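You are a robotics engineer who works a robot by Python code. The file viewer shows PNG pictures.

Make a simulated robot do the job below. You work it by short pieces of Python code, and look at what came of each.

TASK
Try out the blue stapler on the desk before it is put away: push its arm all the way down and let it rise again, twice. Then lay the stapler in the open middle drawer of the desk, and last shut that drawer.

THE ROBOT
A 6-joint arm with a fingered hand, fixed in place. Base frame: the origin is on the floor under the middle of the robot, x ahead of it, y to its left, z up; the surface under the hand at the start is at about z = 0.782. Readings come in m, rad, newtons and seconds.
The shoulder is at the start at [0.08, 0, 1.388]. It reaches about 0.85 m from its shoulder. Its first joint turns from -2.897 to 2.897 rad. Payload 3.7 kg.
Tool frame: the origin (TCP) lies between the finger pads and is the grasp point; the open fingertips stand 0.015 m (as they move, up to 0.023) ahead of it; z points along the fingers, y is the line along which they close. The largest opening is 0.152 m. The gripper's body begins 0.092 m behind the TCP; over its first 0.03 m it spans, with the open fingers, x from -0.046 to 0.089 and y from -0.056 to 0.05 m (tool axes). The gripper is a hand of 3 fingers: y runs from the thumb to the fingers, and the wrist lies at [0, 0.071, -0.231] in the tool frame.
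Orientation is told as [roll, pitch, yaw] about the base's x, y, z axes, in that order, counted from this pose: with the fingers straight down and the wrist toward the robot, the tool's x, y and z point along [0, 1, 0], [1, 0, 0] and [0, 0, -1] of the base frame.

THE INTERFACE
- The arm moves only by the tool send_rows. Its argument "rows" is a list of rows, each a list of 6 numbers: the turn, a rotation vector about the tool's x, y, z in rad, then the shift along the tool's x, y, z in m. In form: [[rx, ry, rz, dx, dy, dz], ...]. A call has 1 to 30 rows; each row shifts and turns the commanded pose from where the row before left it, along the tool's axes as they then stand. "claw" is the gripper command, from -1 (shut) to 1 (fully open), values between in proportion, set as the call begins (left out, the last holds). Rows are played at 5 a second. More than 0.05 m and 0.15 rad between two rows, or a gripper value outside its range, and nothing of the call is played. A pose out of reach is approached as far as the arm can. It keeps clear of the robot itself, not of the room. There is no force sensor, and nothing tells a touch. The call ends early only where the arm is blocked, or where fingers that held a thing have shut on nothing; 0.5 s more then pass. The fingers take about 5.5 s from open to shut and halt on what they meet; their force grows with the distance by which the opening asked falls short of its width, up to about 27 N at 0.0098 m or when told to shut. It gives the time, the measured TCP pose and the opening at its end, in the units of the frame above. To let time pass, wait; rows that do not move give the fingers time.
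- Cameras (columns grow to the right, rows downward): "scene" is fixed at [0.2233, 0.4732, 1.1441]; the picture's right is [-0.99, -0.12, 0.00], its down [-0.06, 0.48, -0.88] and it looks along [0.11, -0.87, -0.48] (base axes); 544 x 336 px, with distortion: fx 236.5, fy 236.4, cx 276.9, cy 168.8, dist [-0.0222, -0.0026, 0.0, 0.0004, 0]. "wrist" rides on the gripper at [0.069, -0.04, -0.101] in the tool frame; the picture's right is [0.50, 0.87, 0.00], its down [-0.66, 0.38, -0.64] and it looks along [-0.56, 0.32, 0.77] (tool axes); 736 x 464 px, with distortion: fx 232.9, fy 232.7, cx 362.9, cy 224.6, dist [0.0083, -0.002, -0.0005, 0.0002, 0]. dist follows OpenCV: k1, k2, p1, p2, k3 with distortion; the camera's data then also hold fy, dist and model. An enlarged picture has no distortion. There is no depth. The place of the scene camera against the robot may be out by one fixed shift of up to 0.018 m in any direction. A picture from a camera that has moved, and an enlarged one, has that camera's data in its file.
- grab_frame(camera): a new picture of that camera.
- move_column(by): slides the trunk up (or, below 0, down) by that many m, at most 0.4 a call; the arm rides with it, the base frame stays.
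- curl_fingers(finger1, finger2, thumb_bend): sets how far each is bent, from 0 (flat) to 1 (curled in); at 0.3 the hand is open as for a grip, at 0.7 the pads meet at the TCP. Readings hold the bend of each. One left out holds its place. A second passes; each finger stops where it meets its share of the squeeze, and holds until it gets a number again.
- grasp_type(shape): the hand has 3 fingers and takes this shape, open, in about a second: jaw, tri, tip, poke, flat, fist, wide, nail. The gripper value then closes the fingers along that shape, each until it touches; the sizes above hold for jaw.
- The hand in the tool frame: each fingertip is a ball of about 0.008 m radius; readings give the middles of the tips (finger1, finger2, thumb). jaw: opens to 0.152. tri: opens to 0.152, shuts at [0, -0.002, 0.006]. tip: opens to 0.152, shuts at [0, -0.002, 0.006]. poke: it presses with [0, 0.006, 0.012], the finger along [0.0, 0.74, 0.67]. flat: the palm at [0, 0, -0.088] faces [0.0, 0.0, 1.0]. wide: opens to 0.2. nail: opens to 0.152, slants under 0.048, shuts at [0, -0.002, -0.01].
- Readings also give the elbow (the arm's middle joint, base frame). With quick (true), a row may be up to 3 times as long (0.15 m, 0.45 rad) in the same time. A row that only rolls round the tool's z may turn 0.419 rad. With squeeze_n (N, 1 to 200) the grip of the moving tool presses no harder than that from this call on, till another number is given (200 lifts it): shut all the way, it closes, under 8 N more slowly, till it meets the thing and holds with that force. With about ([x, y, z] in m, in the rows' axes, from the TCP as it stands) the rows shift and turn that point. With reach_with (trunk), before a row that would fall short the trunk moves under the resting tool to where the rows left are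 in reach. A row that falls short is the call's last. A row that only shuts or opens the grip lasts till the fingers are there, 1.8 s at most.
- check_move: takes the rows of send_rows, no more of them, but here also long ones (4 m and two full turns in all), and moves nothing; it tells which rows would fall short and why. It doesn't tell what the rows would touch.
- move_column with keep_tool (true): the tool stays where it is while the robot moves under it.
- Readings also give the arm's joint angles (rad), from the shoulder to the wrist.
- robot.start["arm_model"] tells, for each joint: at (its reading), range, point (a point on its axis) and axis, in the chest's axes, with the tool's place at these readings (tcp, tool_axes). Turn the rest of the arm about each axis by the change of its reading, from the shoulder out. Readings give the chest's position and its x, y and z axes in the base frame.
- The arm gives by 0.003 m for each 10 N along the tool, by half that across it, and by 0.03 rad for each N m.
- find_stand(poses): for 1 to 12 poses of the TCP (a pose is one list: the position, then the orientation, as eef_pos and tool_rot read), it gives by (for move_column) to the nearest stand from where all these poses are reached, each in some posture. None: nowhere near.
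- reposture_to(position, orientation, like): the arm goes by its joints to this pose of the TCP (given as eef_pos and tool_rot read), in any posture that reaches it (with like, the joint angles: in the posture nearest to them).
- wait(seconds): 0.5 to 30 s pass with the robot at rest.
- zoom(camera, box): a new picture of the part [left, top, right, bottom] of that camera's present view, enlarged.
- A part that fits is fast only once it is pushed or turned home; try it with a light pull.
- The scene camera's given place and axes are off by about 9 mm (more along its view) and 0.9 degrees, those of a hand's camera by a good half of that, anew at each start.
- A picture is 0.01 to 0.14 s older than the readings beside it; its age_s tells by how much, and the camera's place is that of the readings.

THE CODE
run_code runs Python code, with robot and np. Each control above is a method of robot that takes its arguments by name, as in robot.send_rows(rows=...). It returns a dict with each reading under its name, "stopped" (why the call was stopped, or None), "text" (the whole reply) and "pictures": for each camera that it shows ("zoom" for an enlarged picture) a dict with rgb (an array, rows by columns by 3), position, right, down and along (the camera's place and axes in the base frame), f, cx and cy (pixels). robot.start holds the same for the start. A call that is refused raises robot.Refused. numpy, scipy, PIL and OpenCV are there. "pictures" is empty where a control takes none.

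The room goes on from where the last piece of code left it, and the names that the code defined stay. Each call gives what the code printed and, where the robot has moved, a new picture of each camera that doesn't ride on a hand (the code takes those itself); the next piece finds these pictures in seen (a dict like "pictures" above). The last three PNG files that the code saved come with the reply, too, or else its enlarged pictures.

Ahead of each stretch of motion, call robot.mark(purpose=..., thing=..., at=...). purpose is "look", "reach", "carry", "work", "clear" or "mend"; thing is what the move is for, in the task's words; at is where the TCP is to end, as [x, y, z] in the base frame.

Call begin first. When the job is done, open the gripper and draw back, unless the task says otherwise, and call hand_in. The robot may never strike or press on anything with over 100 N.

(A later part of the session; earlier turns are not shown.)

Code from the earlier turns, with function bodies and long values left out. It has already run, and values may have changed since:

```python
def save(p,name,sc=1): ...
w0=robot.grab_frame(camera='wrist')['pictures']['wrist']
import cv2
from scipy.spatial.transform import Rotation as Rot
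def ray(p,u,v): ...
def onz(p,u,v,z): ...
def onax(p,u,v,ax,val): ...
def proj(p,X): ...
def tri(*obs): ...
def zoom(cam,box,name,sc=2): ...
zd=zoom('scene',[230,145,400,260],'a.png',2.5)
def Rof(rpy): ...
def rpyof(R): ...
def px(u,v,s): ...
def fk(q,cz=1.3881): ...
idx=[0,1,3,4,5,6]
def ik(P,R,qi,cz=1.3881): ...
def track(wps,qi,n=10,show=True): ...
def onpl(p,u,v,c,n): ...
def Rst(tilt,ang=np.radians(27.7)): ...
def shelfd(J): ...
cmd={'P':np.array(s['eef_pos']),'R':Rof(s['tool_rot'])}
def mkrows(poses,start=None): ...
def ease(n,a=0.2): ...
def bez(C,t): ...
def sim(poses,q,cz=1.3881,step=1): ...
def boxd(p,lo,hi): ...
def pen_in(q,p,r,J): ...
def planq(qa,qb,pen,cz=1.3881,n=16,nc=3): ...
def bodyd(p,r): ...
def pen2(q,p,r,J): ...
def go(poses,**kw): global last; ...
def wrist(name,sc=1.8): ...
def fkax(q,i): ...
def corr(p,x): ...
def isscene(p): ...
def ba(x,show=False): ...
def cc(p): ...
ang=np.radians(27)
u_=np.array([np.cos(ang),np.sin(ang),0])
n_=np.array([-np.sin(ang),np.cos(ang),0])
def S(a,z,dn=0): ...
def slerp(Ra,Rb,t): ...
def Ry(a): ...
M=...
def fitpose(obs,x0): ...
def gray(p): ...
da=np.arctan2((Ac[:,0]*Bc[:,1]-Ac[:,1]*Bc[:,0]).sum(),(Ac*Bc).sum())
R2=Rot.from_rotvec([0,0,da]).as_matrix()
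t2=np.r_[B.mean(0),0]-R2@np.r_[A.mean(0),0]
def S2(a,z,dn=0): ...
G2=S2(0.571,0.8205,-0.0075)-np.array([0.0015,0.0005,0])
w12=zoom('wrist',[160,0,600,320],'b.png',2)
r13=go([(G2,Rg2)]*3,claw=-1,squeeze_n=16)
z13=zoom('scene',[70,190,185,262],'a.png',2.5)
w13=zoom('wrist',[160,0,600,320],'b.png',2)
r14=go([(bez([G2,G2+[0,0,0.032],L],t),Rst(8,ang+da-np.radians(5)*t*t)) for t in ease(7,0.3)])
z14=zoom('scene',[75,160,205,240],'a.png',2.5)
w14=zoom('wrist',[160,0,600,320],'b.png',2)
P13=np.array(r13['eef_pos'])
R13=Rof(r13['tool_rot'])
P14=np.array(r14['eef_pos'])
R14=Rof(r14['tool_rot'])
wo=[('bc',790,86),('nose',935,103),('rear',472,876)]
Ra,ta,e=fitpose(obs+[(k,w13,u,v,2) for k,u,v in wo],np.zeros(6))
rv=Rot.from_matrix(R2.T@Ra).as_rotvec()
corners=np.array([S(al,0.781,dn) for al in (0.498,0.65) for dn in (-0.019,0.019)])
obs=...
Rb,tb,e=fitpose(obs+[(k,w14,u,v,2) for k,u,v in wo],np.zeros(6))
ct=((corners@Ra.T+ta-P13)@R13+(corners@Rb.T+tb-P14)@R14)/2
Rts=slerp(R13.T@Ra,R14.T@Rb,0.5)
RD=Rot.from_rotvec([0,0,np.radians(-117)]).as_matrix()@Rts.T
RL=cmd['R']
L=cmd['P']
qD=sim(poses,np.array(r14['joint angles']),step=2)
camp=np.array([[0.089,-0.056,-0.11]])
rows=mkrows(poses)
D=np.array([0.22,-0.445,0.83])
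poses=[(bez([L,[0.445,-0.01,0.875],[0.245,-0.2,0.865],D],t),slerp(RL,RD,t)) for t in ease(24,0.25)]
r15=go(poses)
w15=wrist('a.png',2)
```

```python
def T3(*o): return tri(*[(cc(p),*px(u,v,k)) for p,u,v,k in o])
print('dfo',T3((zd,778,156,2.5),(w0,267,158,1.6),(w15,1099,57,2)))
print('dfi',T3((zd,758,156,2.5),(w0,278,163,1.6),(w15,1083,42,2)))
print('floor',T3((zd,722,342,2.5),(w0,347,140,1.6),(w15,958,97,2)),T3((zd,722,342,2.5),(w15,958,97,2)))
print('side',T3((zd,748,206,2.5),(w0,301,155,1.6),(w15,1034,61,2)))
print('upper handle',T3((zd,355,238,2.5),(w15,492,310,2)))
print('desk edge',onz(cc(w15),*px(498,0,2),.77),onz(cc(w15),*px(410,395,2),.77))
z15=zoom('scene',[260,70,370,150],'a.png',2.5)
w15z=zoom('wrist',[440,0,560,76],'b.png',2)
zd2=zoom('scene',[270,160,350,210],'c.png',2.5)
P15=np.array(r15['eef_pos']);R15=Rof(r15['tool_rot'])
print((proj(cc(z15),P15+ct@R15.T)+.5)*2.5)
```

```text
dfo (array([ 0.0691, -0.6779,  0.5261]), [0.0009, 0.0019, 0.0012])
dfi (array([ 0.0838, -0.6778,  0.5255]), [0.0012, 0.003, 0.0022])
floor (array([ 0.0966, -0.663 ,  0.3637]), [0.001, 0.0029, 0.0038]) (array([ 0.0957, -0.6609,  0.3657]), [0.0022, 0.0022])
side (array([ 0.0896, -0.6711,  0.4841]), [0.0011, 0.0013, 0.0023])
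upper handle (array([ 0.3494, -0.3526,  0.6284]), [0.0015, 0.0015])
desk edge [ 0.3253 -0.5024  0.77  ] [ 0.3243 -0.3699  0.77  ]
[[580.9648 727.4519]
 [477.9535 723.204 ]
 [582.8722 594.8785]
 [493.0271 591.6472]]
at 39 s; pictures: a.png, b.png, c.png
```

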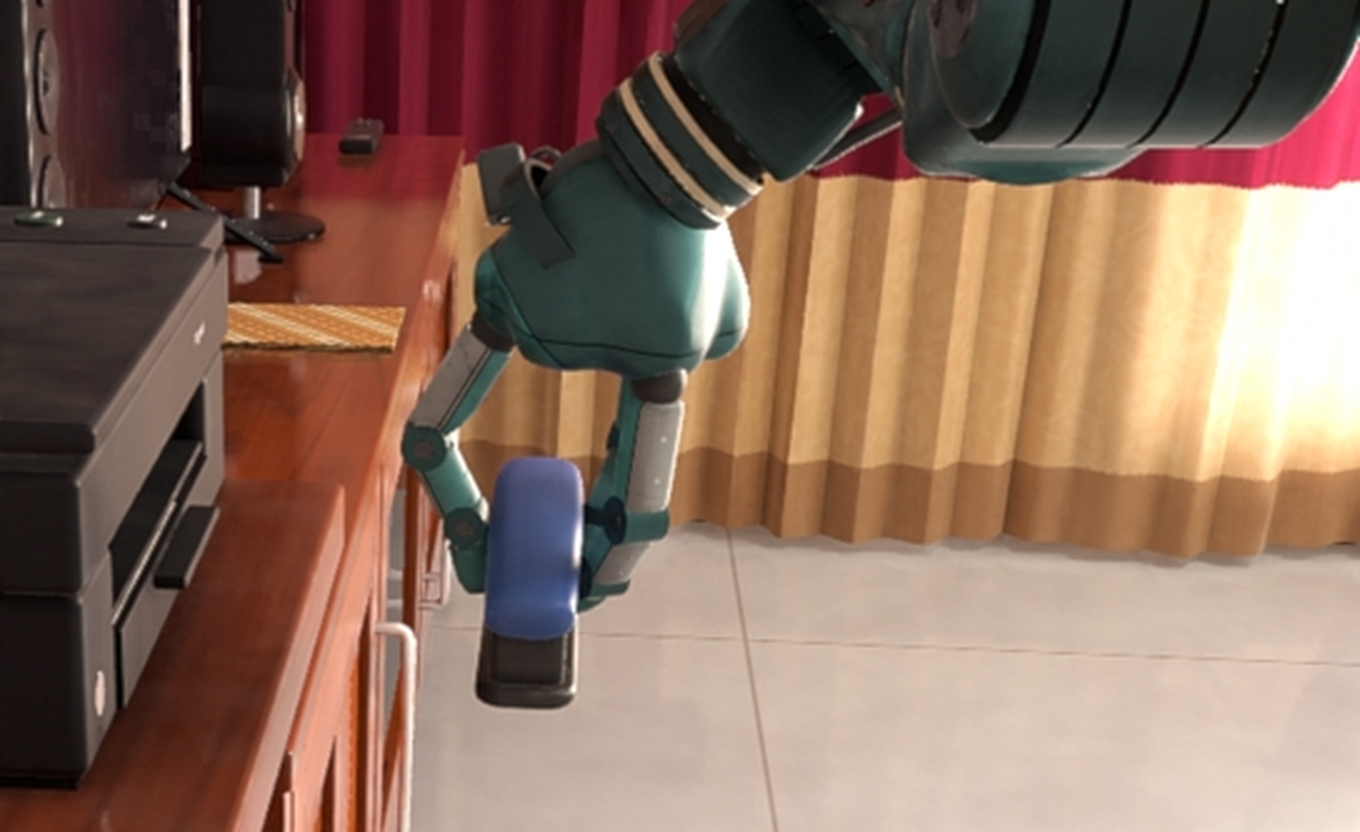

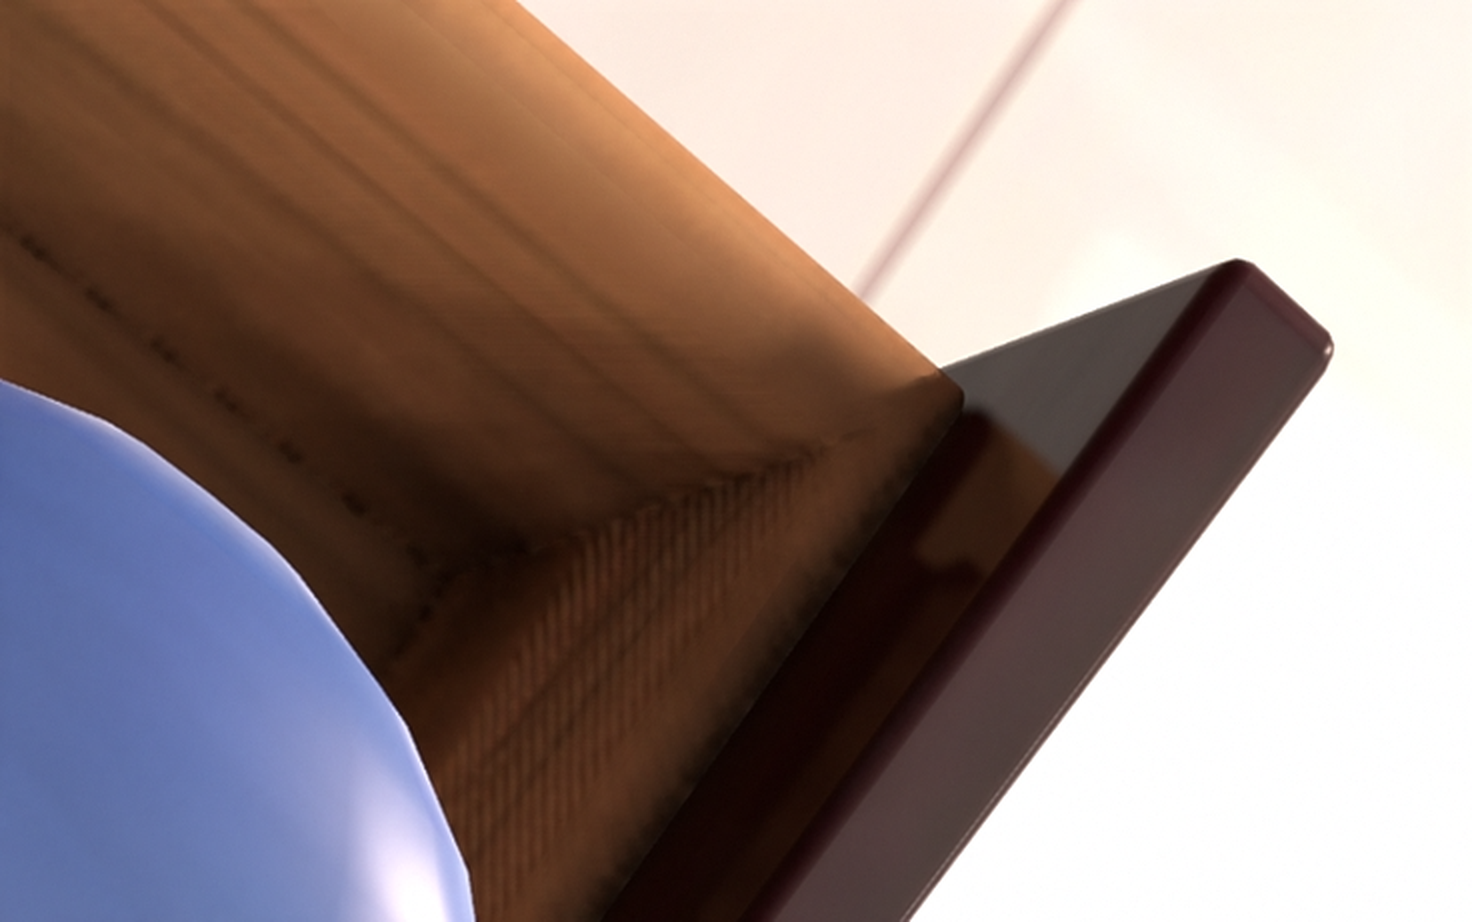

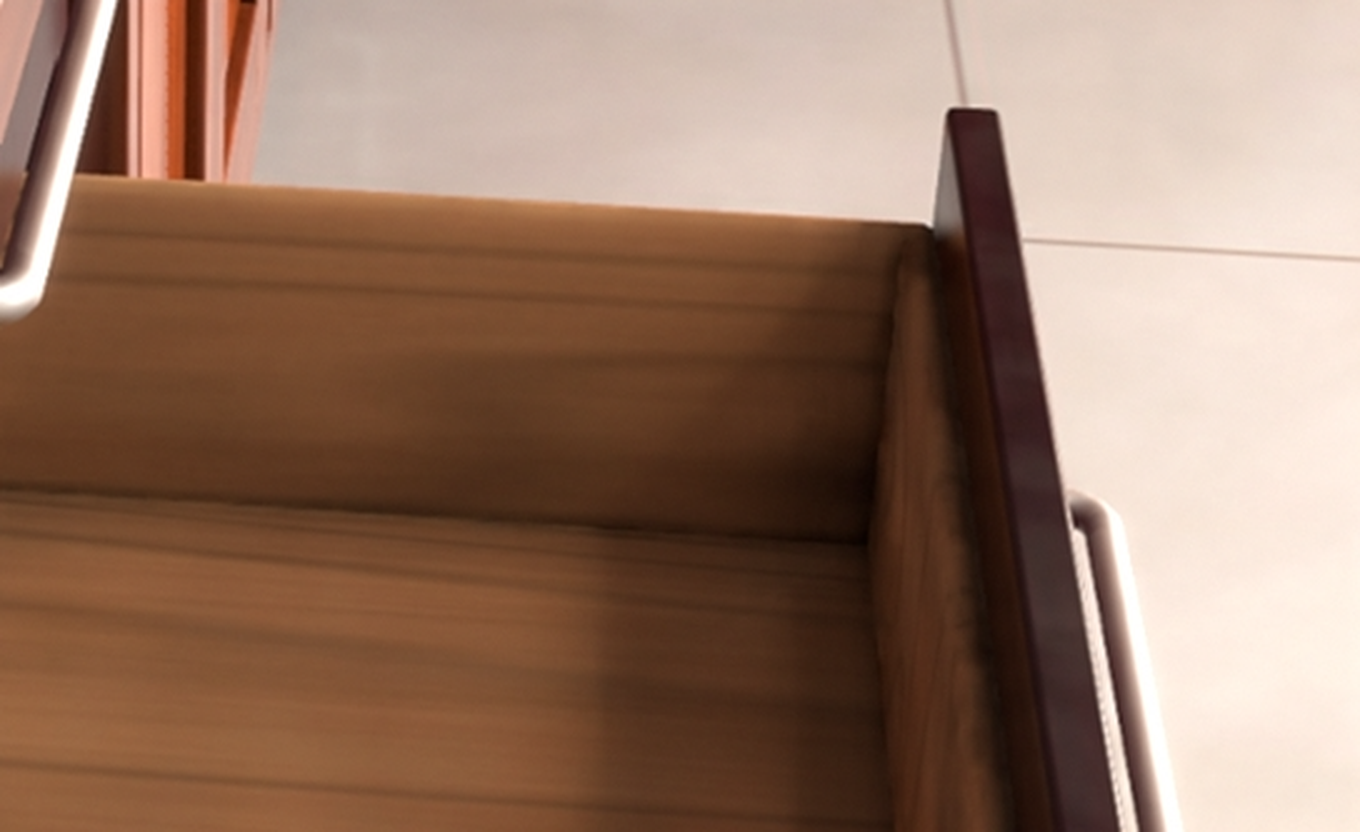

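```python
robot.mark(purpose='carry',thing='blue stapler',at=[0.22,-0.445,0.399])
r16=robot.move_column(by=-0.4);print(r16['text'],r16['stopped'])
cmd['P']=cmd['P']+[0,0,-0.4]
w16=wrist('a.png',2)
z16=zoom('scene',[240,150,370,240],'b.png',2.5)
```

```text
time: 44.1
eef_pos: [0.2201, -0.445, 0.4313]
tool_rot: [0.13, 0.099, 3.141]
finger_gap: 0.0254
shape: jaw
bend: [0.71, 0.71, 0.57]
fingertips: [[0.0055, 0.0031, 0.0044], [-0.0062, 0.0038, 0.0045], [-0.0003, -0.0313, 0.0059]]
joint angles: [1.456, 0.365, 0.0, 1.223, 0.785, -1.4, 1.581]
elbow: [0.1001, -0.1554, 0.6796]
trunk travel left (down, up): [-0.348, 0.492]
chest position: [0.0008, 0.0007, 0.9884]
chest axes: [[1.0, 0.0, -0.0001], [0.0, 1.0, 0.0004], [0.0001, -0.0004, 1.0]] None
at 44 s; pictures: scene, a.png, b.png
```

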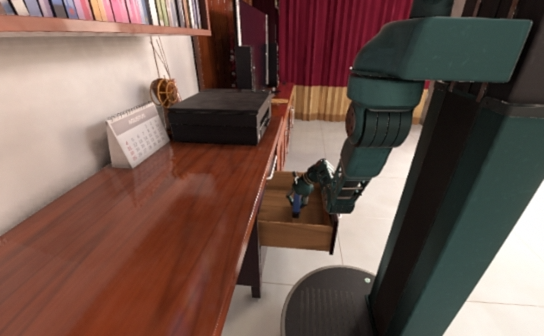

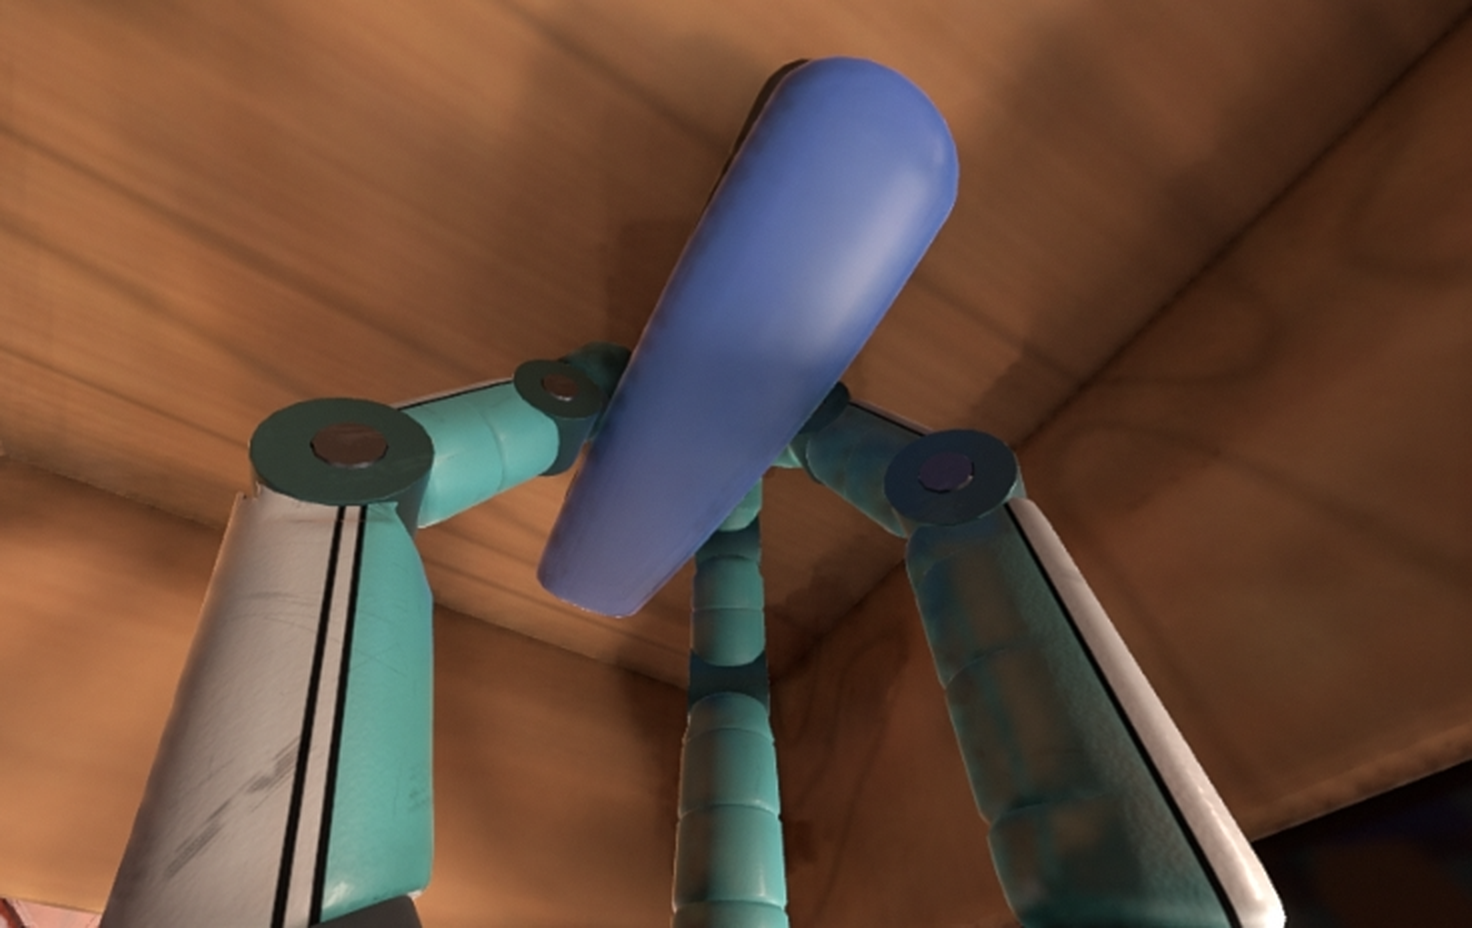

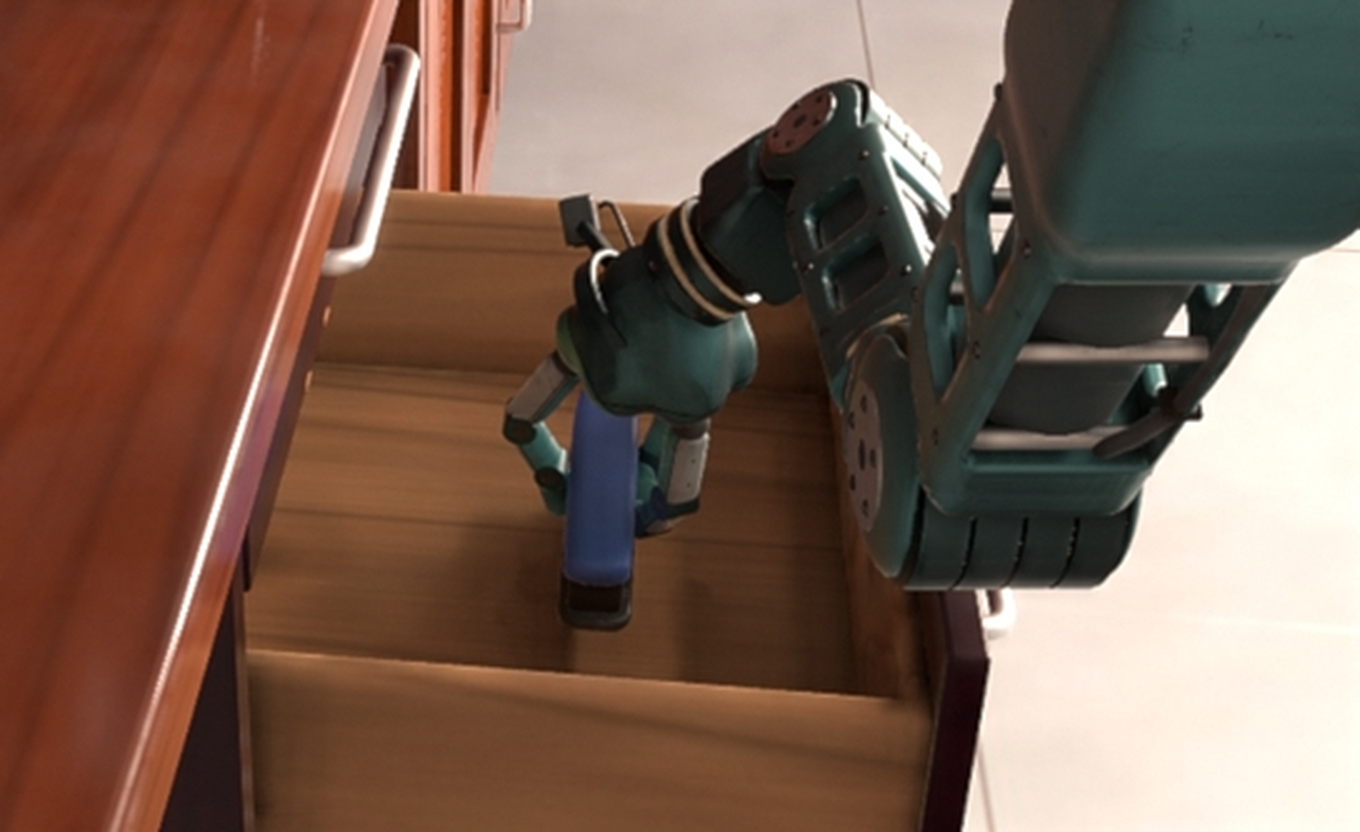

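```python
zz=[]
for u,v in [(1450,28),(1230,248),(1050,420),(830,630)]:
    X=onax(cc(w16),*px(u,v,2),0,0.0975);print(X);zz.append(X[2])
for u,v in [(5,455),(225,527),(450,610),(680,683)]: print(onax(cc(w16),*px(u,v,2),1,-0.252))
print(onax(cc(z16),*px(835,395,2.5),1,-0.663),onax(cc(z16),*px(320,362,2.5),1,-0.663))
P16=np.array(r16['eef_pos']);R16=Rof(r16['tool_rot'])
print((proj(cc(z16),P16+ct@R16.T)+.5)*2.5)
zf=float(np.clip((np.mean(zz)+0.365)/2,0.361,0.369));print(zf)
b0=cmd['P'].copy();E=np.r_[b0[:2],zf+0.0345-0.0025]
r17=go([(b0+(E-b0)*t,RD) for t in (0.14,0.36,0.58,0.77,0.91,1)])
w17=wrist('a.png',2)
z17=zoom('scene',[240,150,370,240],'b.png',2.5)
```

```text
[ 0.0975 -0.627   0.3662]
[ 0.0975 -0.5628  0.3687]
[ 0.0975 -0.4893  0.3691]
[ 0.0975 -0.3409  0.3694]
[ 0.472  -0.252   0.3711]
[ 0.3894 -0.252   0.3688]
[ 0.2815 -0.252   0.3713]
[ 0.1446 -0.252   0.3669]
[ 0.0934 -0.663   0.3618] [ 0.4169 -0.663   0.3621]
[[636.4057 650.6244]
 [560.7339 645.0881]
 [642.5274 470.3938]
 [575.0031 465.9881]]
0.3666811426666719
time: 45.6
eef_pos: [0.2207, -0.4454, 0.3996]
tool_rot: [0.13, 0.099, 3.141]
finger_gap: 0.0254
shape: jaw
bend: [0.71, 0.71, 0.57]
fingertips: [[0.0055, 0.0031, 0.0044], [-0.0062, 0.0038, 0.0045], [-0.0003, -0.0313, 0.0059]]
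joint angles: [1.456, 0.387, 0.0, 1.066, 0.808, -1.306, 1.484]
elbow: [0.1021, -0.1619, 0.6819]
joints allow a turn about the tool's z of: [1.222, -1.396]
trunk travel left (down, up): [-0.348, 0.492]
chest position: [0.0008, 0.0006, 0.9884]
chest axes: [[1.0, 0.0, -0.0001], [0.0, 1.0, 0.0004], [0.0001, -0.0004, 1.0]]
stopped None | meas-cmd [ 0.0007 -0.0004  0.0009] [ 0.0003  0.0029 -0.0005]
at 46 s; pictures: scene, a.png, b.png
```

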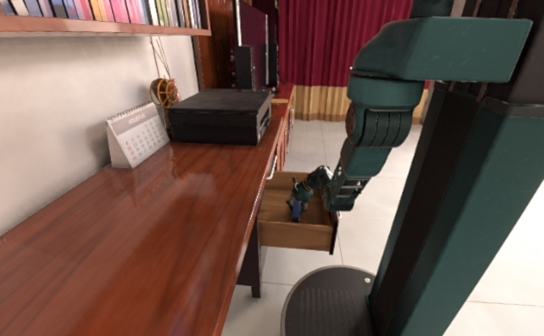

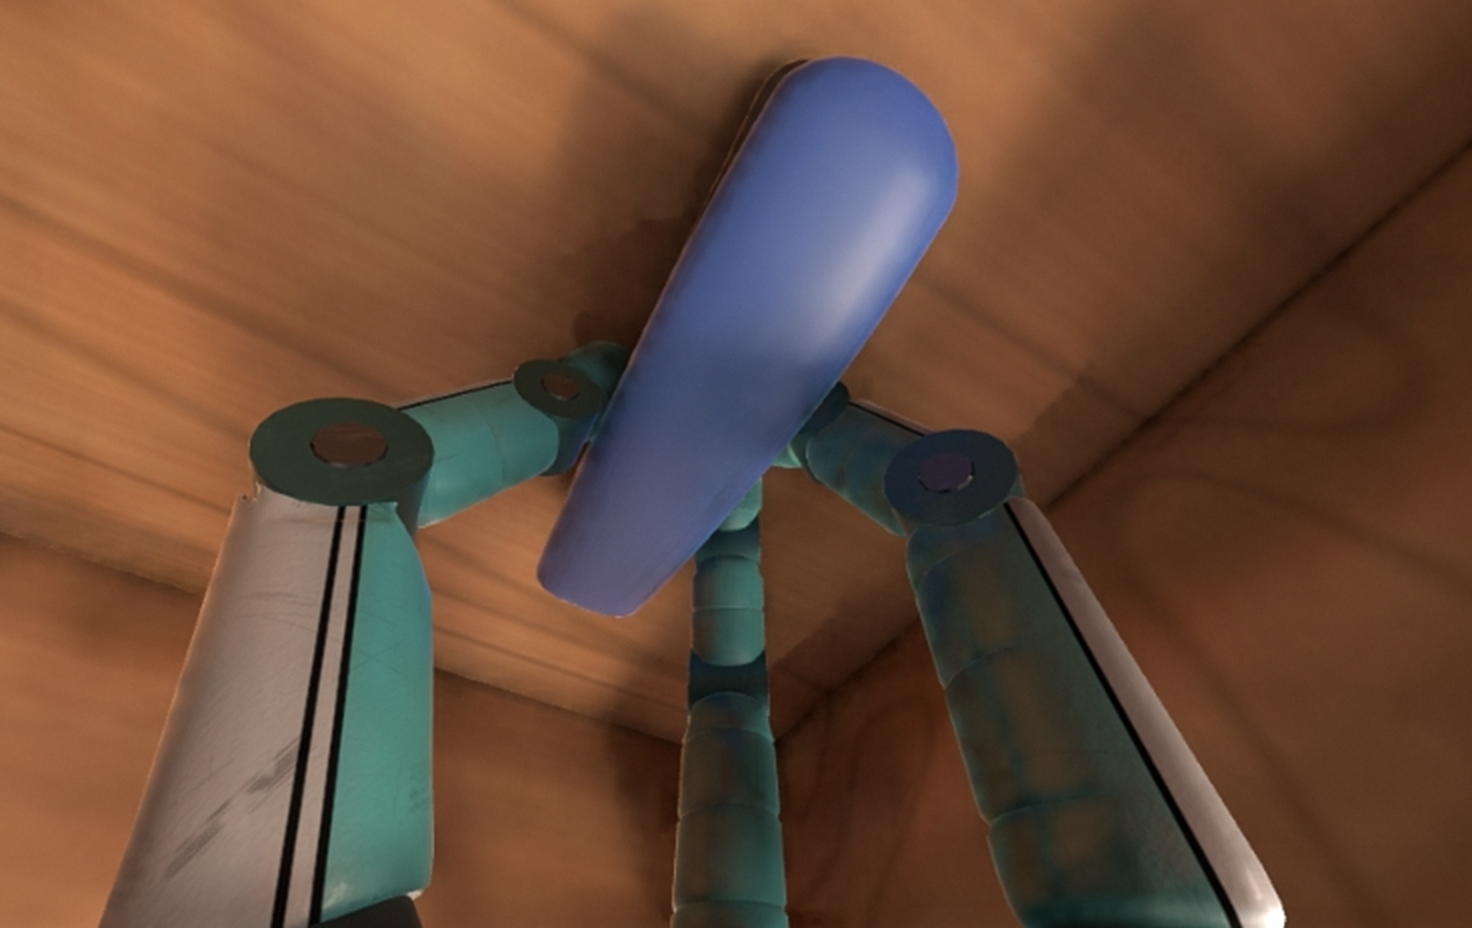

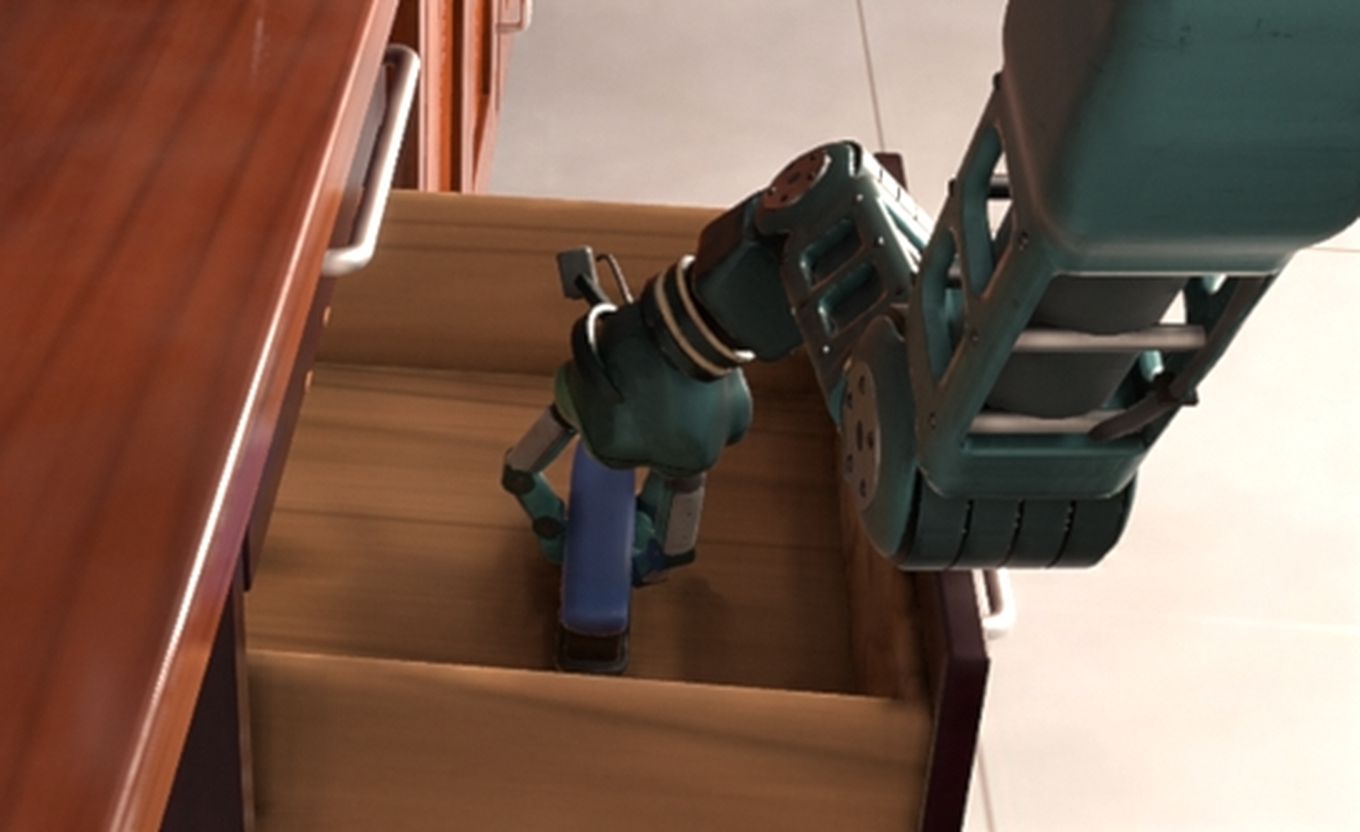

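```python
from scipy.ndimage import map_coordinates,gaussian_filter
def ortho(p,z,xr,yr):
    X,Y=np.meshgrid(np.arange(*xr,0.001),np.arange(*yr,0.001))
    uv=proj(cc(p),np.c_[X.ravel(),Y.ravel(),np.full(X.size,z)])
    g=np.log(gray(p)+5);I=map_coordinates(g,[uv[:,1],uv[:,0]],order=1,mode='nearest').reshape(X.shape)
    return gaussian_filter(I,1)-gaussian_filter(I,5),uv
for xr,yr in [((0.30,0.38),(-0.45,-0.33)),((0.27,0.31),(-0.52,-0.46)),((0.105,0.16),(-0.57,-0.47))]:
    sc=[]
    zr=np.arange(0.345,0.38,0.001)
    for z in zr:
        A,uv=ortho(w16,z,xr,yr);B,uv=ortho(w17,z,xr,yr);sc.append(np.corrcoef(A.ravel(),B.ravel())[0,1])
    print(zr[np.argmax(sc)],max(sc),uv.min(0)*2,uv.max(0)*2)
for xr,yr in [((0.27,0.36),(-0.50,-0.45)),((0.31,0.37),(-0.45,-0.33))]:
    sc=[]
    for z in zr:
        A,uv=ortho(w16,z,xr,yr);B,uv=ortho(w15,z,xr,yr);sc.append(np.corrcoef(A.ravel(),B.ravel())[0,1])
    print('far',zr[np.argmax(sc)],max(sc))
for nm,sl in dict(nose=(slice(20,130),slice(400,490)),rear=(slice(270,312),slice(262,335))).items():
    W=np.eye(2,3,dtype=np.float32);f=lambda p:(np.asarray(p['rgb'])[:,:,2].astype(np.float32)-np.asarray(p['rgb'])[:,:,0])[sl];cv2.findTransformECC(f(w16),f(w17),W,cv2.MOTION_TRANSLATION);print(nm,W[:,2])
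```

```text
0.38 0.11178846498420661 [99.7083 59.0972] [472.4485 554.6956]
0.35 0.733126049337412 [ 446.4131 -121.0705] [704.2348 280.5822]
0.375 0.5974581510468563 [941.6906  83.827 ] [1406.2069  507.8607]
far 0.363 0.19342348016955047
far 0.368 0.10184780838771415
nose [-0.154  -0.0184]
rear [-0.4679 -0.1465]
at 46 s; pictures: none, as the robot has not moved
```

```python
b0=cmd['P'].copy();E=b0+[0,0,-0.004]
r18=go([(b0+(E-b0)*t,RD) for t in (0.55,1)])
w18=wrist('a.png',2)
for nm,sl in dict(nose=(slice(20,130),slice(400,490)),rear=(slice(270,312),slice(262,335))).items():
    W=np.eye(2,3,dtype=np.float32);f=lambda p:(np.asarray(p['rgb'])[:,:,2].astype(np.float32)-np.asarray(p['rgb'])[:,:,0])[sl];cv2.findTransformECC(f(w17),f(w18),W,cv2.MOTION_TRANSLATION);print(nm,W[:,2])
```

```text
time: 46.8
eef_pos: [0.2199, -0.4447, 0.3949]
tool_rot: [0.132, 0.099, 3.141]
finger_gap: 0.0254
shape: jaw
bend: [0.71, 0.71, 0.57]
fingertips: [[0.0055, 0.0031, 0.0044], [-0.0062, 0.0038, 0.0045], [-0.0003, -0.0313, 0.0059]]
joint angles: [1.457, 0.391, 0.0, 1.045, 0.812, -1.293, 1.468]
elbow: [0.0978, -0.1621, 0.6838]
joints allow a turn about the tool's z of: [1.222, -1.222]
trunk travel left (down, up): [-0.348, 0.492]
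chest position: [0.0008, 0.0008, 0.9884]
chest axes: [[1.0, 0.0, -0.0001], [0.0, 1.0, 0.0002], [0.0001, -0.0002, 1.0]]
stopped None | meas-cmd [-0.0001  0.0003  0.0002] [-0.0017  0.0029 -0.0007]
nose [ 0.1963 -0.0715]
rear [-0.1025  0.3745]
at 47 s; pictures: scene, a.png
```

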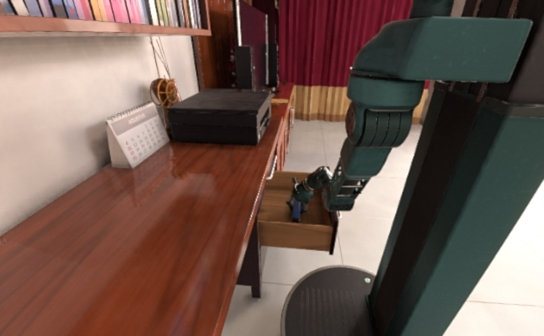

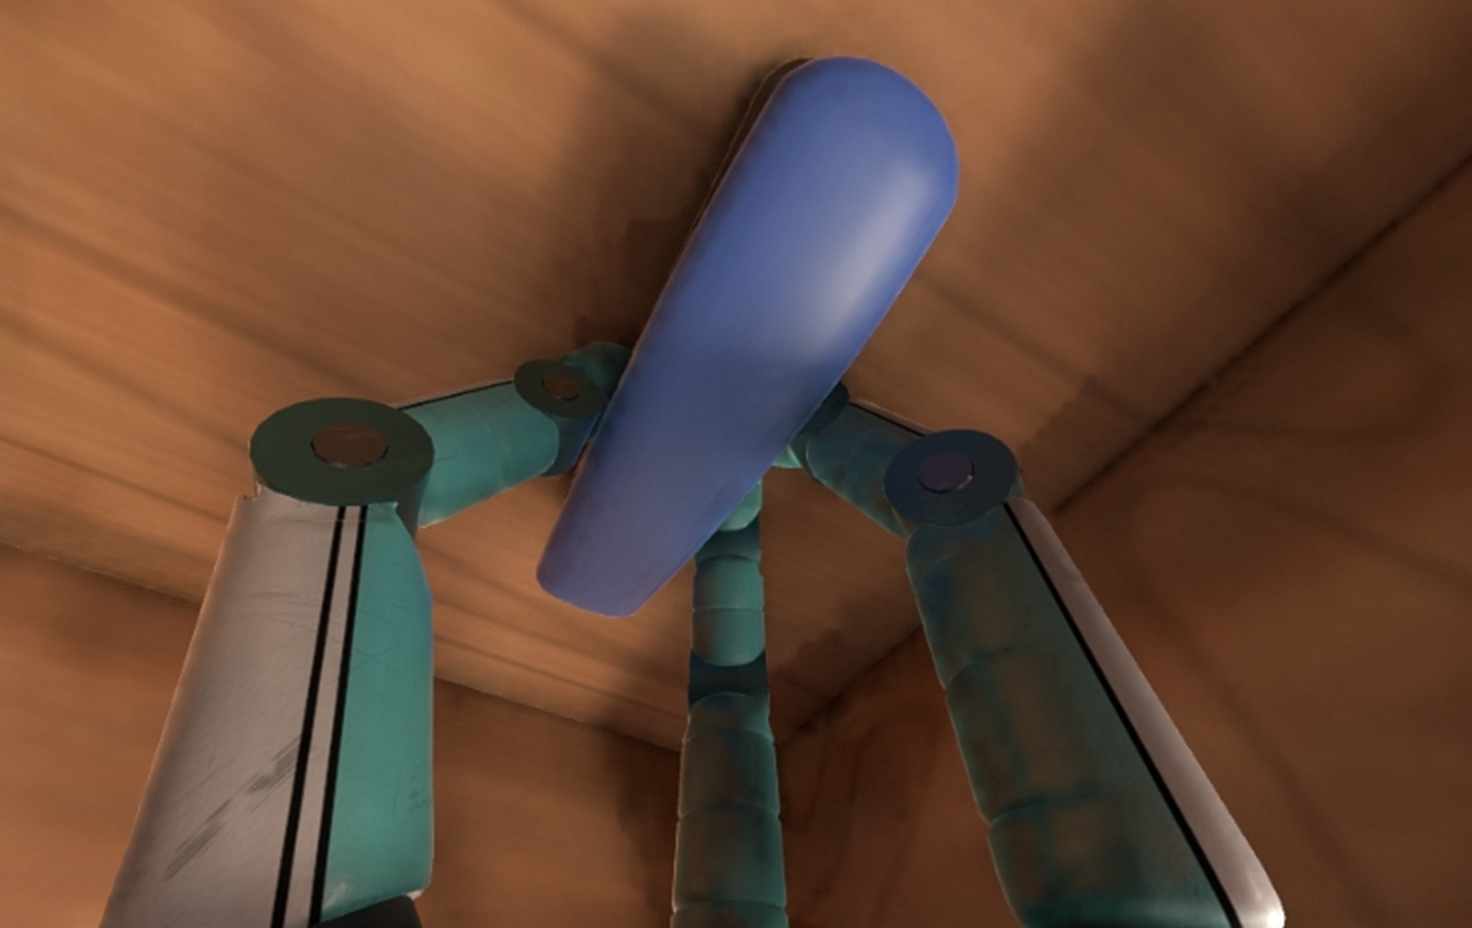

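```python
def lineplane(p,pts,k):
    rs=np.array([ray(cc(p),*px(u,v,k))[1] for u,v in pts]);return cc(p)['position'],np.linalg.svd(rs)[2][-1]
o18,n18=lineplane(w18,[(1460,162),(1300,300),(1200,388),(1062,511),(830,703)],2);print(n18)
o16,n16=lineplane(w16,[(1450,28),(1230,248),(1050,420),(830,630)],2);print(n16)
for u,v in [(443,582),(420,622),(397,658)]:
    print(onpl(cc(w15z),*px(u,v,2),o18,n18),onpl(cc(w15z),*px(u,v,2),o16,n16))
for u,v in [(347,140),(352,70),(360,5)]: print('w0',onpl(cc(w0),*px(u,v,1.6),o18,n18))
for u,v in [(1450,28),(1230,248),(1050,420)]: print('w16',onpl(cc(w16),*px(u,v,2),o18,n18))
w18z=zoom('wrist',[320,10,460,110],'a.png',2)
```

```text
[ 0.6662  0.0117 -0.7457]
[ 0.7454  0.0061 -0.6666]
[ 0.099  -0.658   0.3667] [ 0.0997 -0.6571  0.3696]
[ 0.0984 -0.6523  0.3663] [ 0.0991 -0.6516  0.3689]
[ 0.0983 -0.647   0.3663] [ 0.099  -0.6463  0.3688]
w0 [ 0.1012 -0.662   0.3686]
w0 [ 0.09   -0.5566  0.3602]
w0 [ 0.0879 -0.4702  0.3597]
w16 [ 0.0957 -0.6285  0.3642]
w16 [ 0.0888 -0.5664  0.359 ]
w16 [ 0.0925 -0.489   0.3635]
at 47 s; pictures: a.png
```

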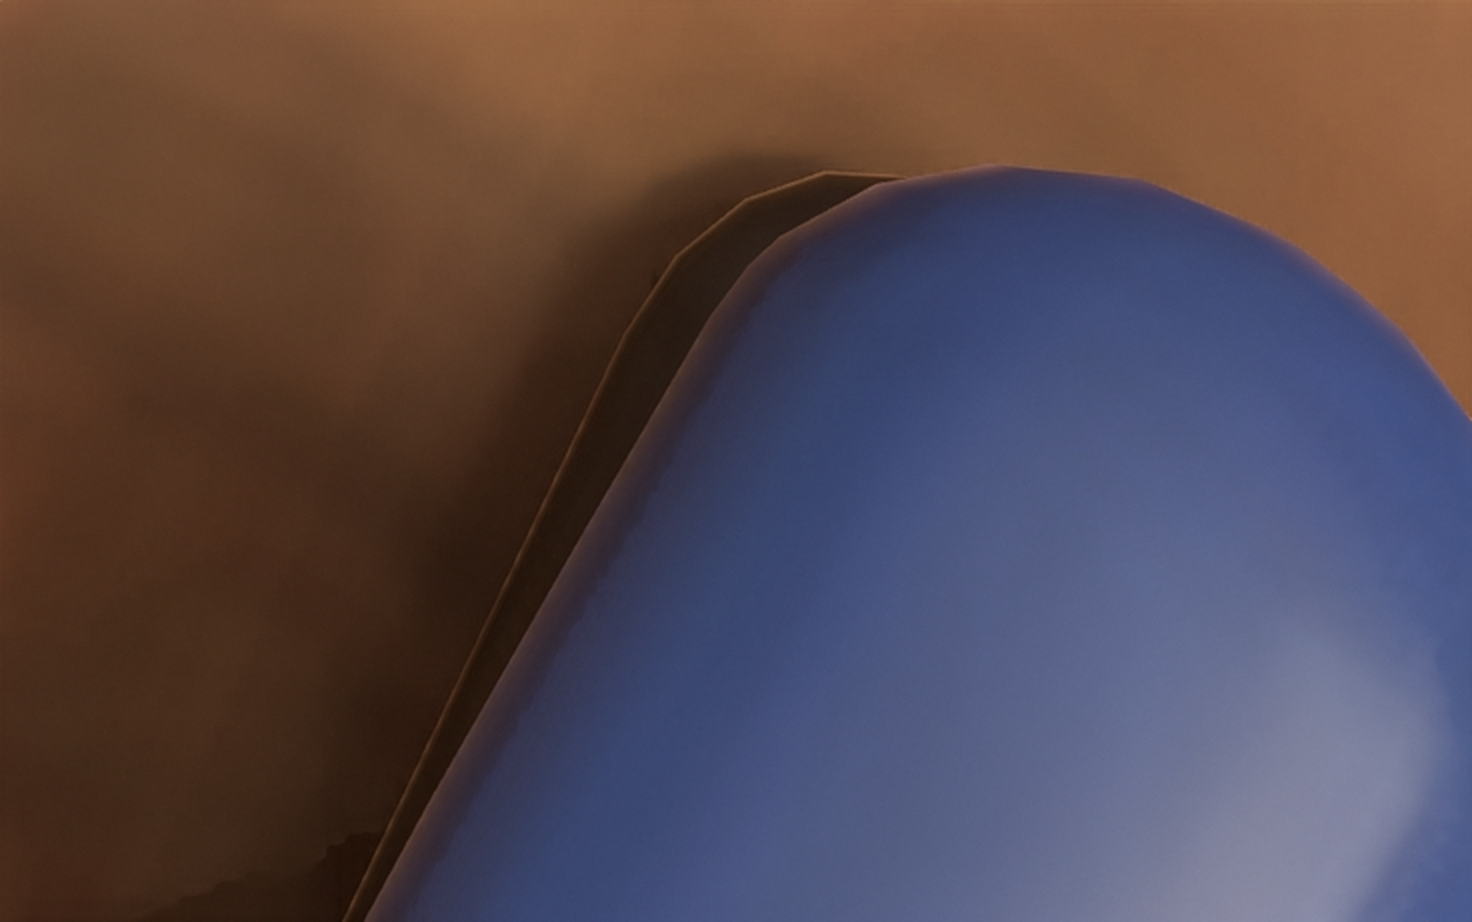

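```python
robot.mark(purpose='clear',thing='blue stapler',at=[0.21,-0.445,0.47])
r19=go([(cmd['P'],RD)]*2,claw=0.15)
w19=wrist('a.png',2)
z19=zoom('scene',[240,150,370,240],'b.png',2.5)
q19=np.array(r19['joint angles']);cz=0.9884
def Rpush(t,psi,roll):
    z=np.array([np.sin(np.radians(t))*np.cos(np.radians(psi)),np.sin(np.radians(t))*np.sin(np.radians(psi)),-np.cos(np.radians(t))])
    ax=np.cross(RD[:,2],z);Rm=Rot.from_rotvec(ax/np.linalg.norm(ax)*np.arccos(RD[:,2]@z)).as_matrix()@RD
    return Rm@Rot.from_rotvec([0,0,np.radians(roll)]).as_matrix()
for t in (55,65):
  for psi in (0,-15):
    for roll in (-60,-30,0,30):
        out=[];q=q19
        for x in (0.02,0.2,0.365):
            q,e=ik(np.array([x,-0.45,0.492]),Rpush(t,psi,roll),q,cz);out.append((q[idx].round(2).tolist(),round(float(e),3)))
        print(t,psi,roll,out,fk(q,cz)[2][5].round(2))
```

```text
time: 49.2
eef_pos: [0.2194, -0.4457, 0.3934]
tool_rot: [0.13, 0.099, 3.141]
finger_gap: 0.0882
shape: jaw
bend: [0.47, 0.47, 0.47]
fingertips: [[0.0448, 0.0259, 0.0059], [-0.045, 0.0262, 0.0068], [-0.0004, -0.052, 0.0061]]
joint angles: [1.457, 0.393, 0.0, 1.038, 0.813, -1.29, 1.463]
elbow: [0.0972, -0.1638, 0.6851]
joints allow a turn about the tool's z of: [1.222, -1.222]
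trunk travel left (down, up): [-0.348, 0.492]
chest position: [0.0007, 0.0009, 0.9884]
chest axes: [[1.0, 0.0, 0.0], [0.0, 1.0, 0.0001], [0.0, -0.0001, 1.0]]
stopped None | meas-cmd [-0.0006 -0.0007 -0.0013] [ 0.0003  0.0029 -0.0005]
55 0 -60 [([2.03, 0.83, 0.26, 0.67, -2.01, -0.25], 0.097), ([1.73, 0.81, 0.26, 0.92, -2.01, -0.04], 0.035), ([1.41, 0.81, 0.26, 1.14, -1.8, 0.11], 0.033)] [ 0.16 -0.48  0.62]
55 0 -30 [([2.06, 0.81, 0.26, 1.03, -2.01, 0.39], 0.093), ([1.78, 0.77, 0.26, 1.24, -1.98, 0.46], 0.032), ([1.44, 0.76, 0.26, 1.44, -1.71, 0.53], 0.028)] [ 0.14 -0.46  0.6 ]
55 0 0 [([2.14, 0.8, 0.26, 1.28, -2.01, 0.91], 0.061), ([1.81, 0.73, 0.26, 1.48, -1.81, 0.92], 0.018), ([1.45, 0.71, 0.26, 1.69, -1.52, 0.91], 0.012)] [ 0.14 -0.44  0.58]
55 0 30 [([2.17, 0.77, 0.26, 1.42, -1.78, 1.36], 0.038), ([1.82, 0.56, 0.56, 1.62, -1.54, 1.49], 0.0), ([1.43, 0.5, 0.67, 1.78, -1.19, 1.5], 0.0)] [ 0.14 -0.42  0.57]
55 -15 -60 [([2.08, 0.83, 0.26, 0.68, -2.01, -0.37], 0.045), ([1.76, 0.74, 0.38, 0.94, -1.95, -0.13], 0.0), ([1.41, 0.7, 0.44, 1.14, -1.69, 0.06], 0.0)] [ 0.16 -0.47  0.61]
55 -15 -30 [([2.11, 0.79, 0.26, 1.02, -2.01, 0.19], 0.053), ([1.8, 0.74, 0.26, 1.23, -1.9, 0.26], 0.001), ([1.43, 0.64, 0.45, 1.45, -1.62, 0.44], 0.0)] [ 0.14 -0.44  0.59]
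55 -15 0 [([2.18, 0.76, 0.26, 1.3, -1.99, 0.7], 0.036), ([1.82, 0.53, 0.6, 1.55, -1.76, 0.89], 0.0), ([1.43, 0.48, 0.7, 1.71, -1.4, 0.91], 0.0)] [ 0.14 -0.41  0.57]
55 -15 30 [([2.21, 0.73, 0.26, 1.5, -1.77, 1.15], 0.017), ([1.82, 0.35, 0.92, 1.69, -1.45, 1.43], 0.0), ([1.39, 0.32, 0.96, 1.84, -1.04, 1.37], 0.0)] [ 0.15 -0.38  0.57]
65 0 -60 [([2.04, 0.79, 0.26, 0.75, -2.01, -0.32], 0.126), ([1.75, 0.76, 0.26, 1.01, -2.01, -0.14], 0.059), ([1.44, 0.77, 0.26, 1.22, -1.84, -0.01], 0.05)] [ 0.14 -0.46  0.6 ]
65 0 -30 [([2.06, 0.77, 0.26, 1.14, -2.01, 0.36], 0.126), ([1.79, 0.73, 0.26, 1.33, -2.01, 0.4], 0.056), ([1.46, 0.72, 0.26, 1.54, -1.78, 0.43], 0.048)] [ 0.13 -0.44  0.58]
65 0 0 [([2.14, 0.76, 0.26, 1.4, -2.01, 0.93], 0.089), ([1.83, 0.68, 0.26, 1.59, -1.89, 0.89], 0.041), ([1.46, 0.67, 0.26, 1.8, -1.61, 0.84], 0.035)] [ 0.13 -0.42  0.56]
65 0 30 [([2.2, 0.74, 0.26, 1.53, -1.84, 1.38], 0.063), ([1.84, 0.65, 0.26, 1.74, -1.64, 1.31], 0.019), ([1.45, 0.64, 0.26, 1.99, -1.37, 1.22], 0.012)] [ 0.13 -0.41  0.54]
65 -15 -60 [([2.11, 0.79, 0.26, 0.76, -2.01, -0.47], 0.069), ([1.8, 0.74, 0.26, 1.0, -1.94, -0.32], 0.016), ([1.44, 0.73, 0.26, 1.23, -1.68, -0.2], 0.011)] [ 0.14 -0.45  0.59]
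65 -15 -30 [([2.12, 0.75, 0.26, 1.12, -2.01, 0.12], 0.083), ([1.82, 0.69, 0.26, 1.31, -1.96, 0.16], 0.022), ([1.45, 0.68, 0.26, 1.55, -1.68, 0.19], 0.016)] [ 0.13 -0.43  0.56]
65 -15 0 [([2.19, 0.72, 0.26, 1.41, -2.01, 0.68], 0.061), ([1.84, 0.64, 0.26, 1.61, -1.85, 0.62], 0.015), ([1.45, 0.62, 0.26, 1.86, -1.57, 0.56], 0.009)] [ 0.13 -0.4   0.54]
65 -15 30 [([2.23, 0.69, 0.26, 1.61, -1.84, 1.14], 0.041), ([1.85, 0.51, 0.44, 1.84, -1.62, 1.13], 0.0), ([1.42, 0.43, 0.6, 2.09, -1.26, 1.06], 0.0)] [ 0.14 -0.37  0.53]
at 49 s; pictures: scene, a.png, b.png
```

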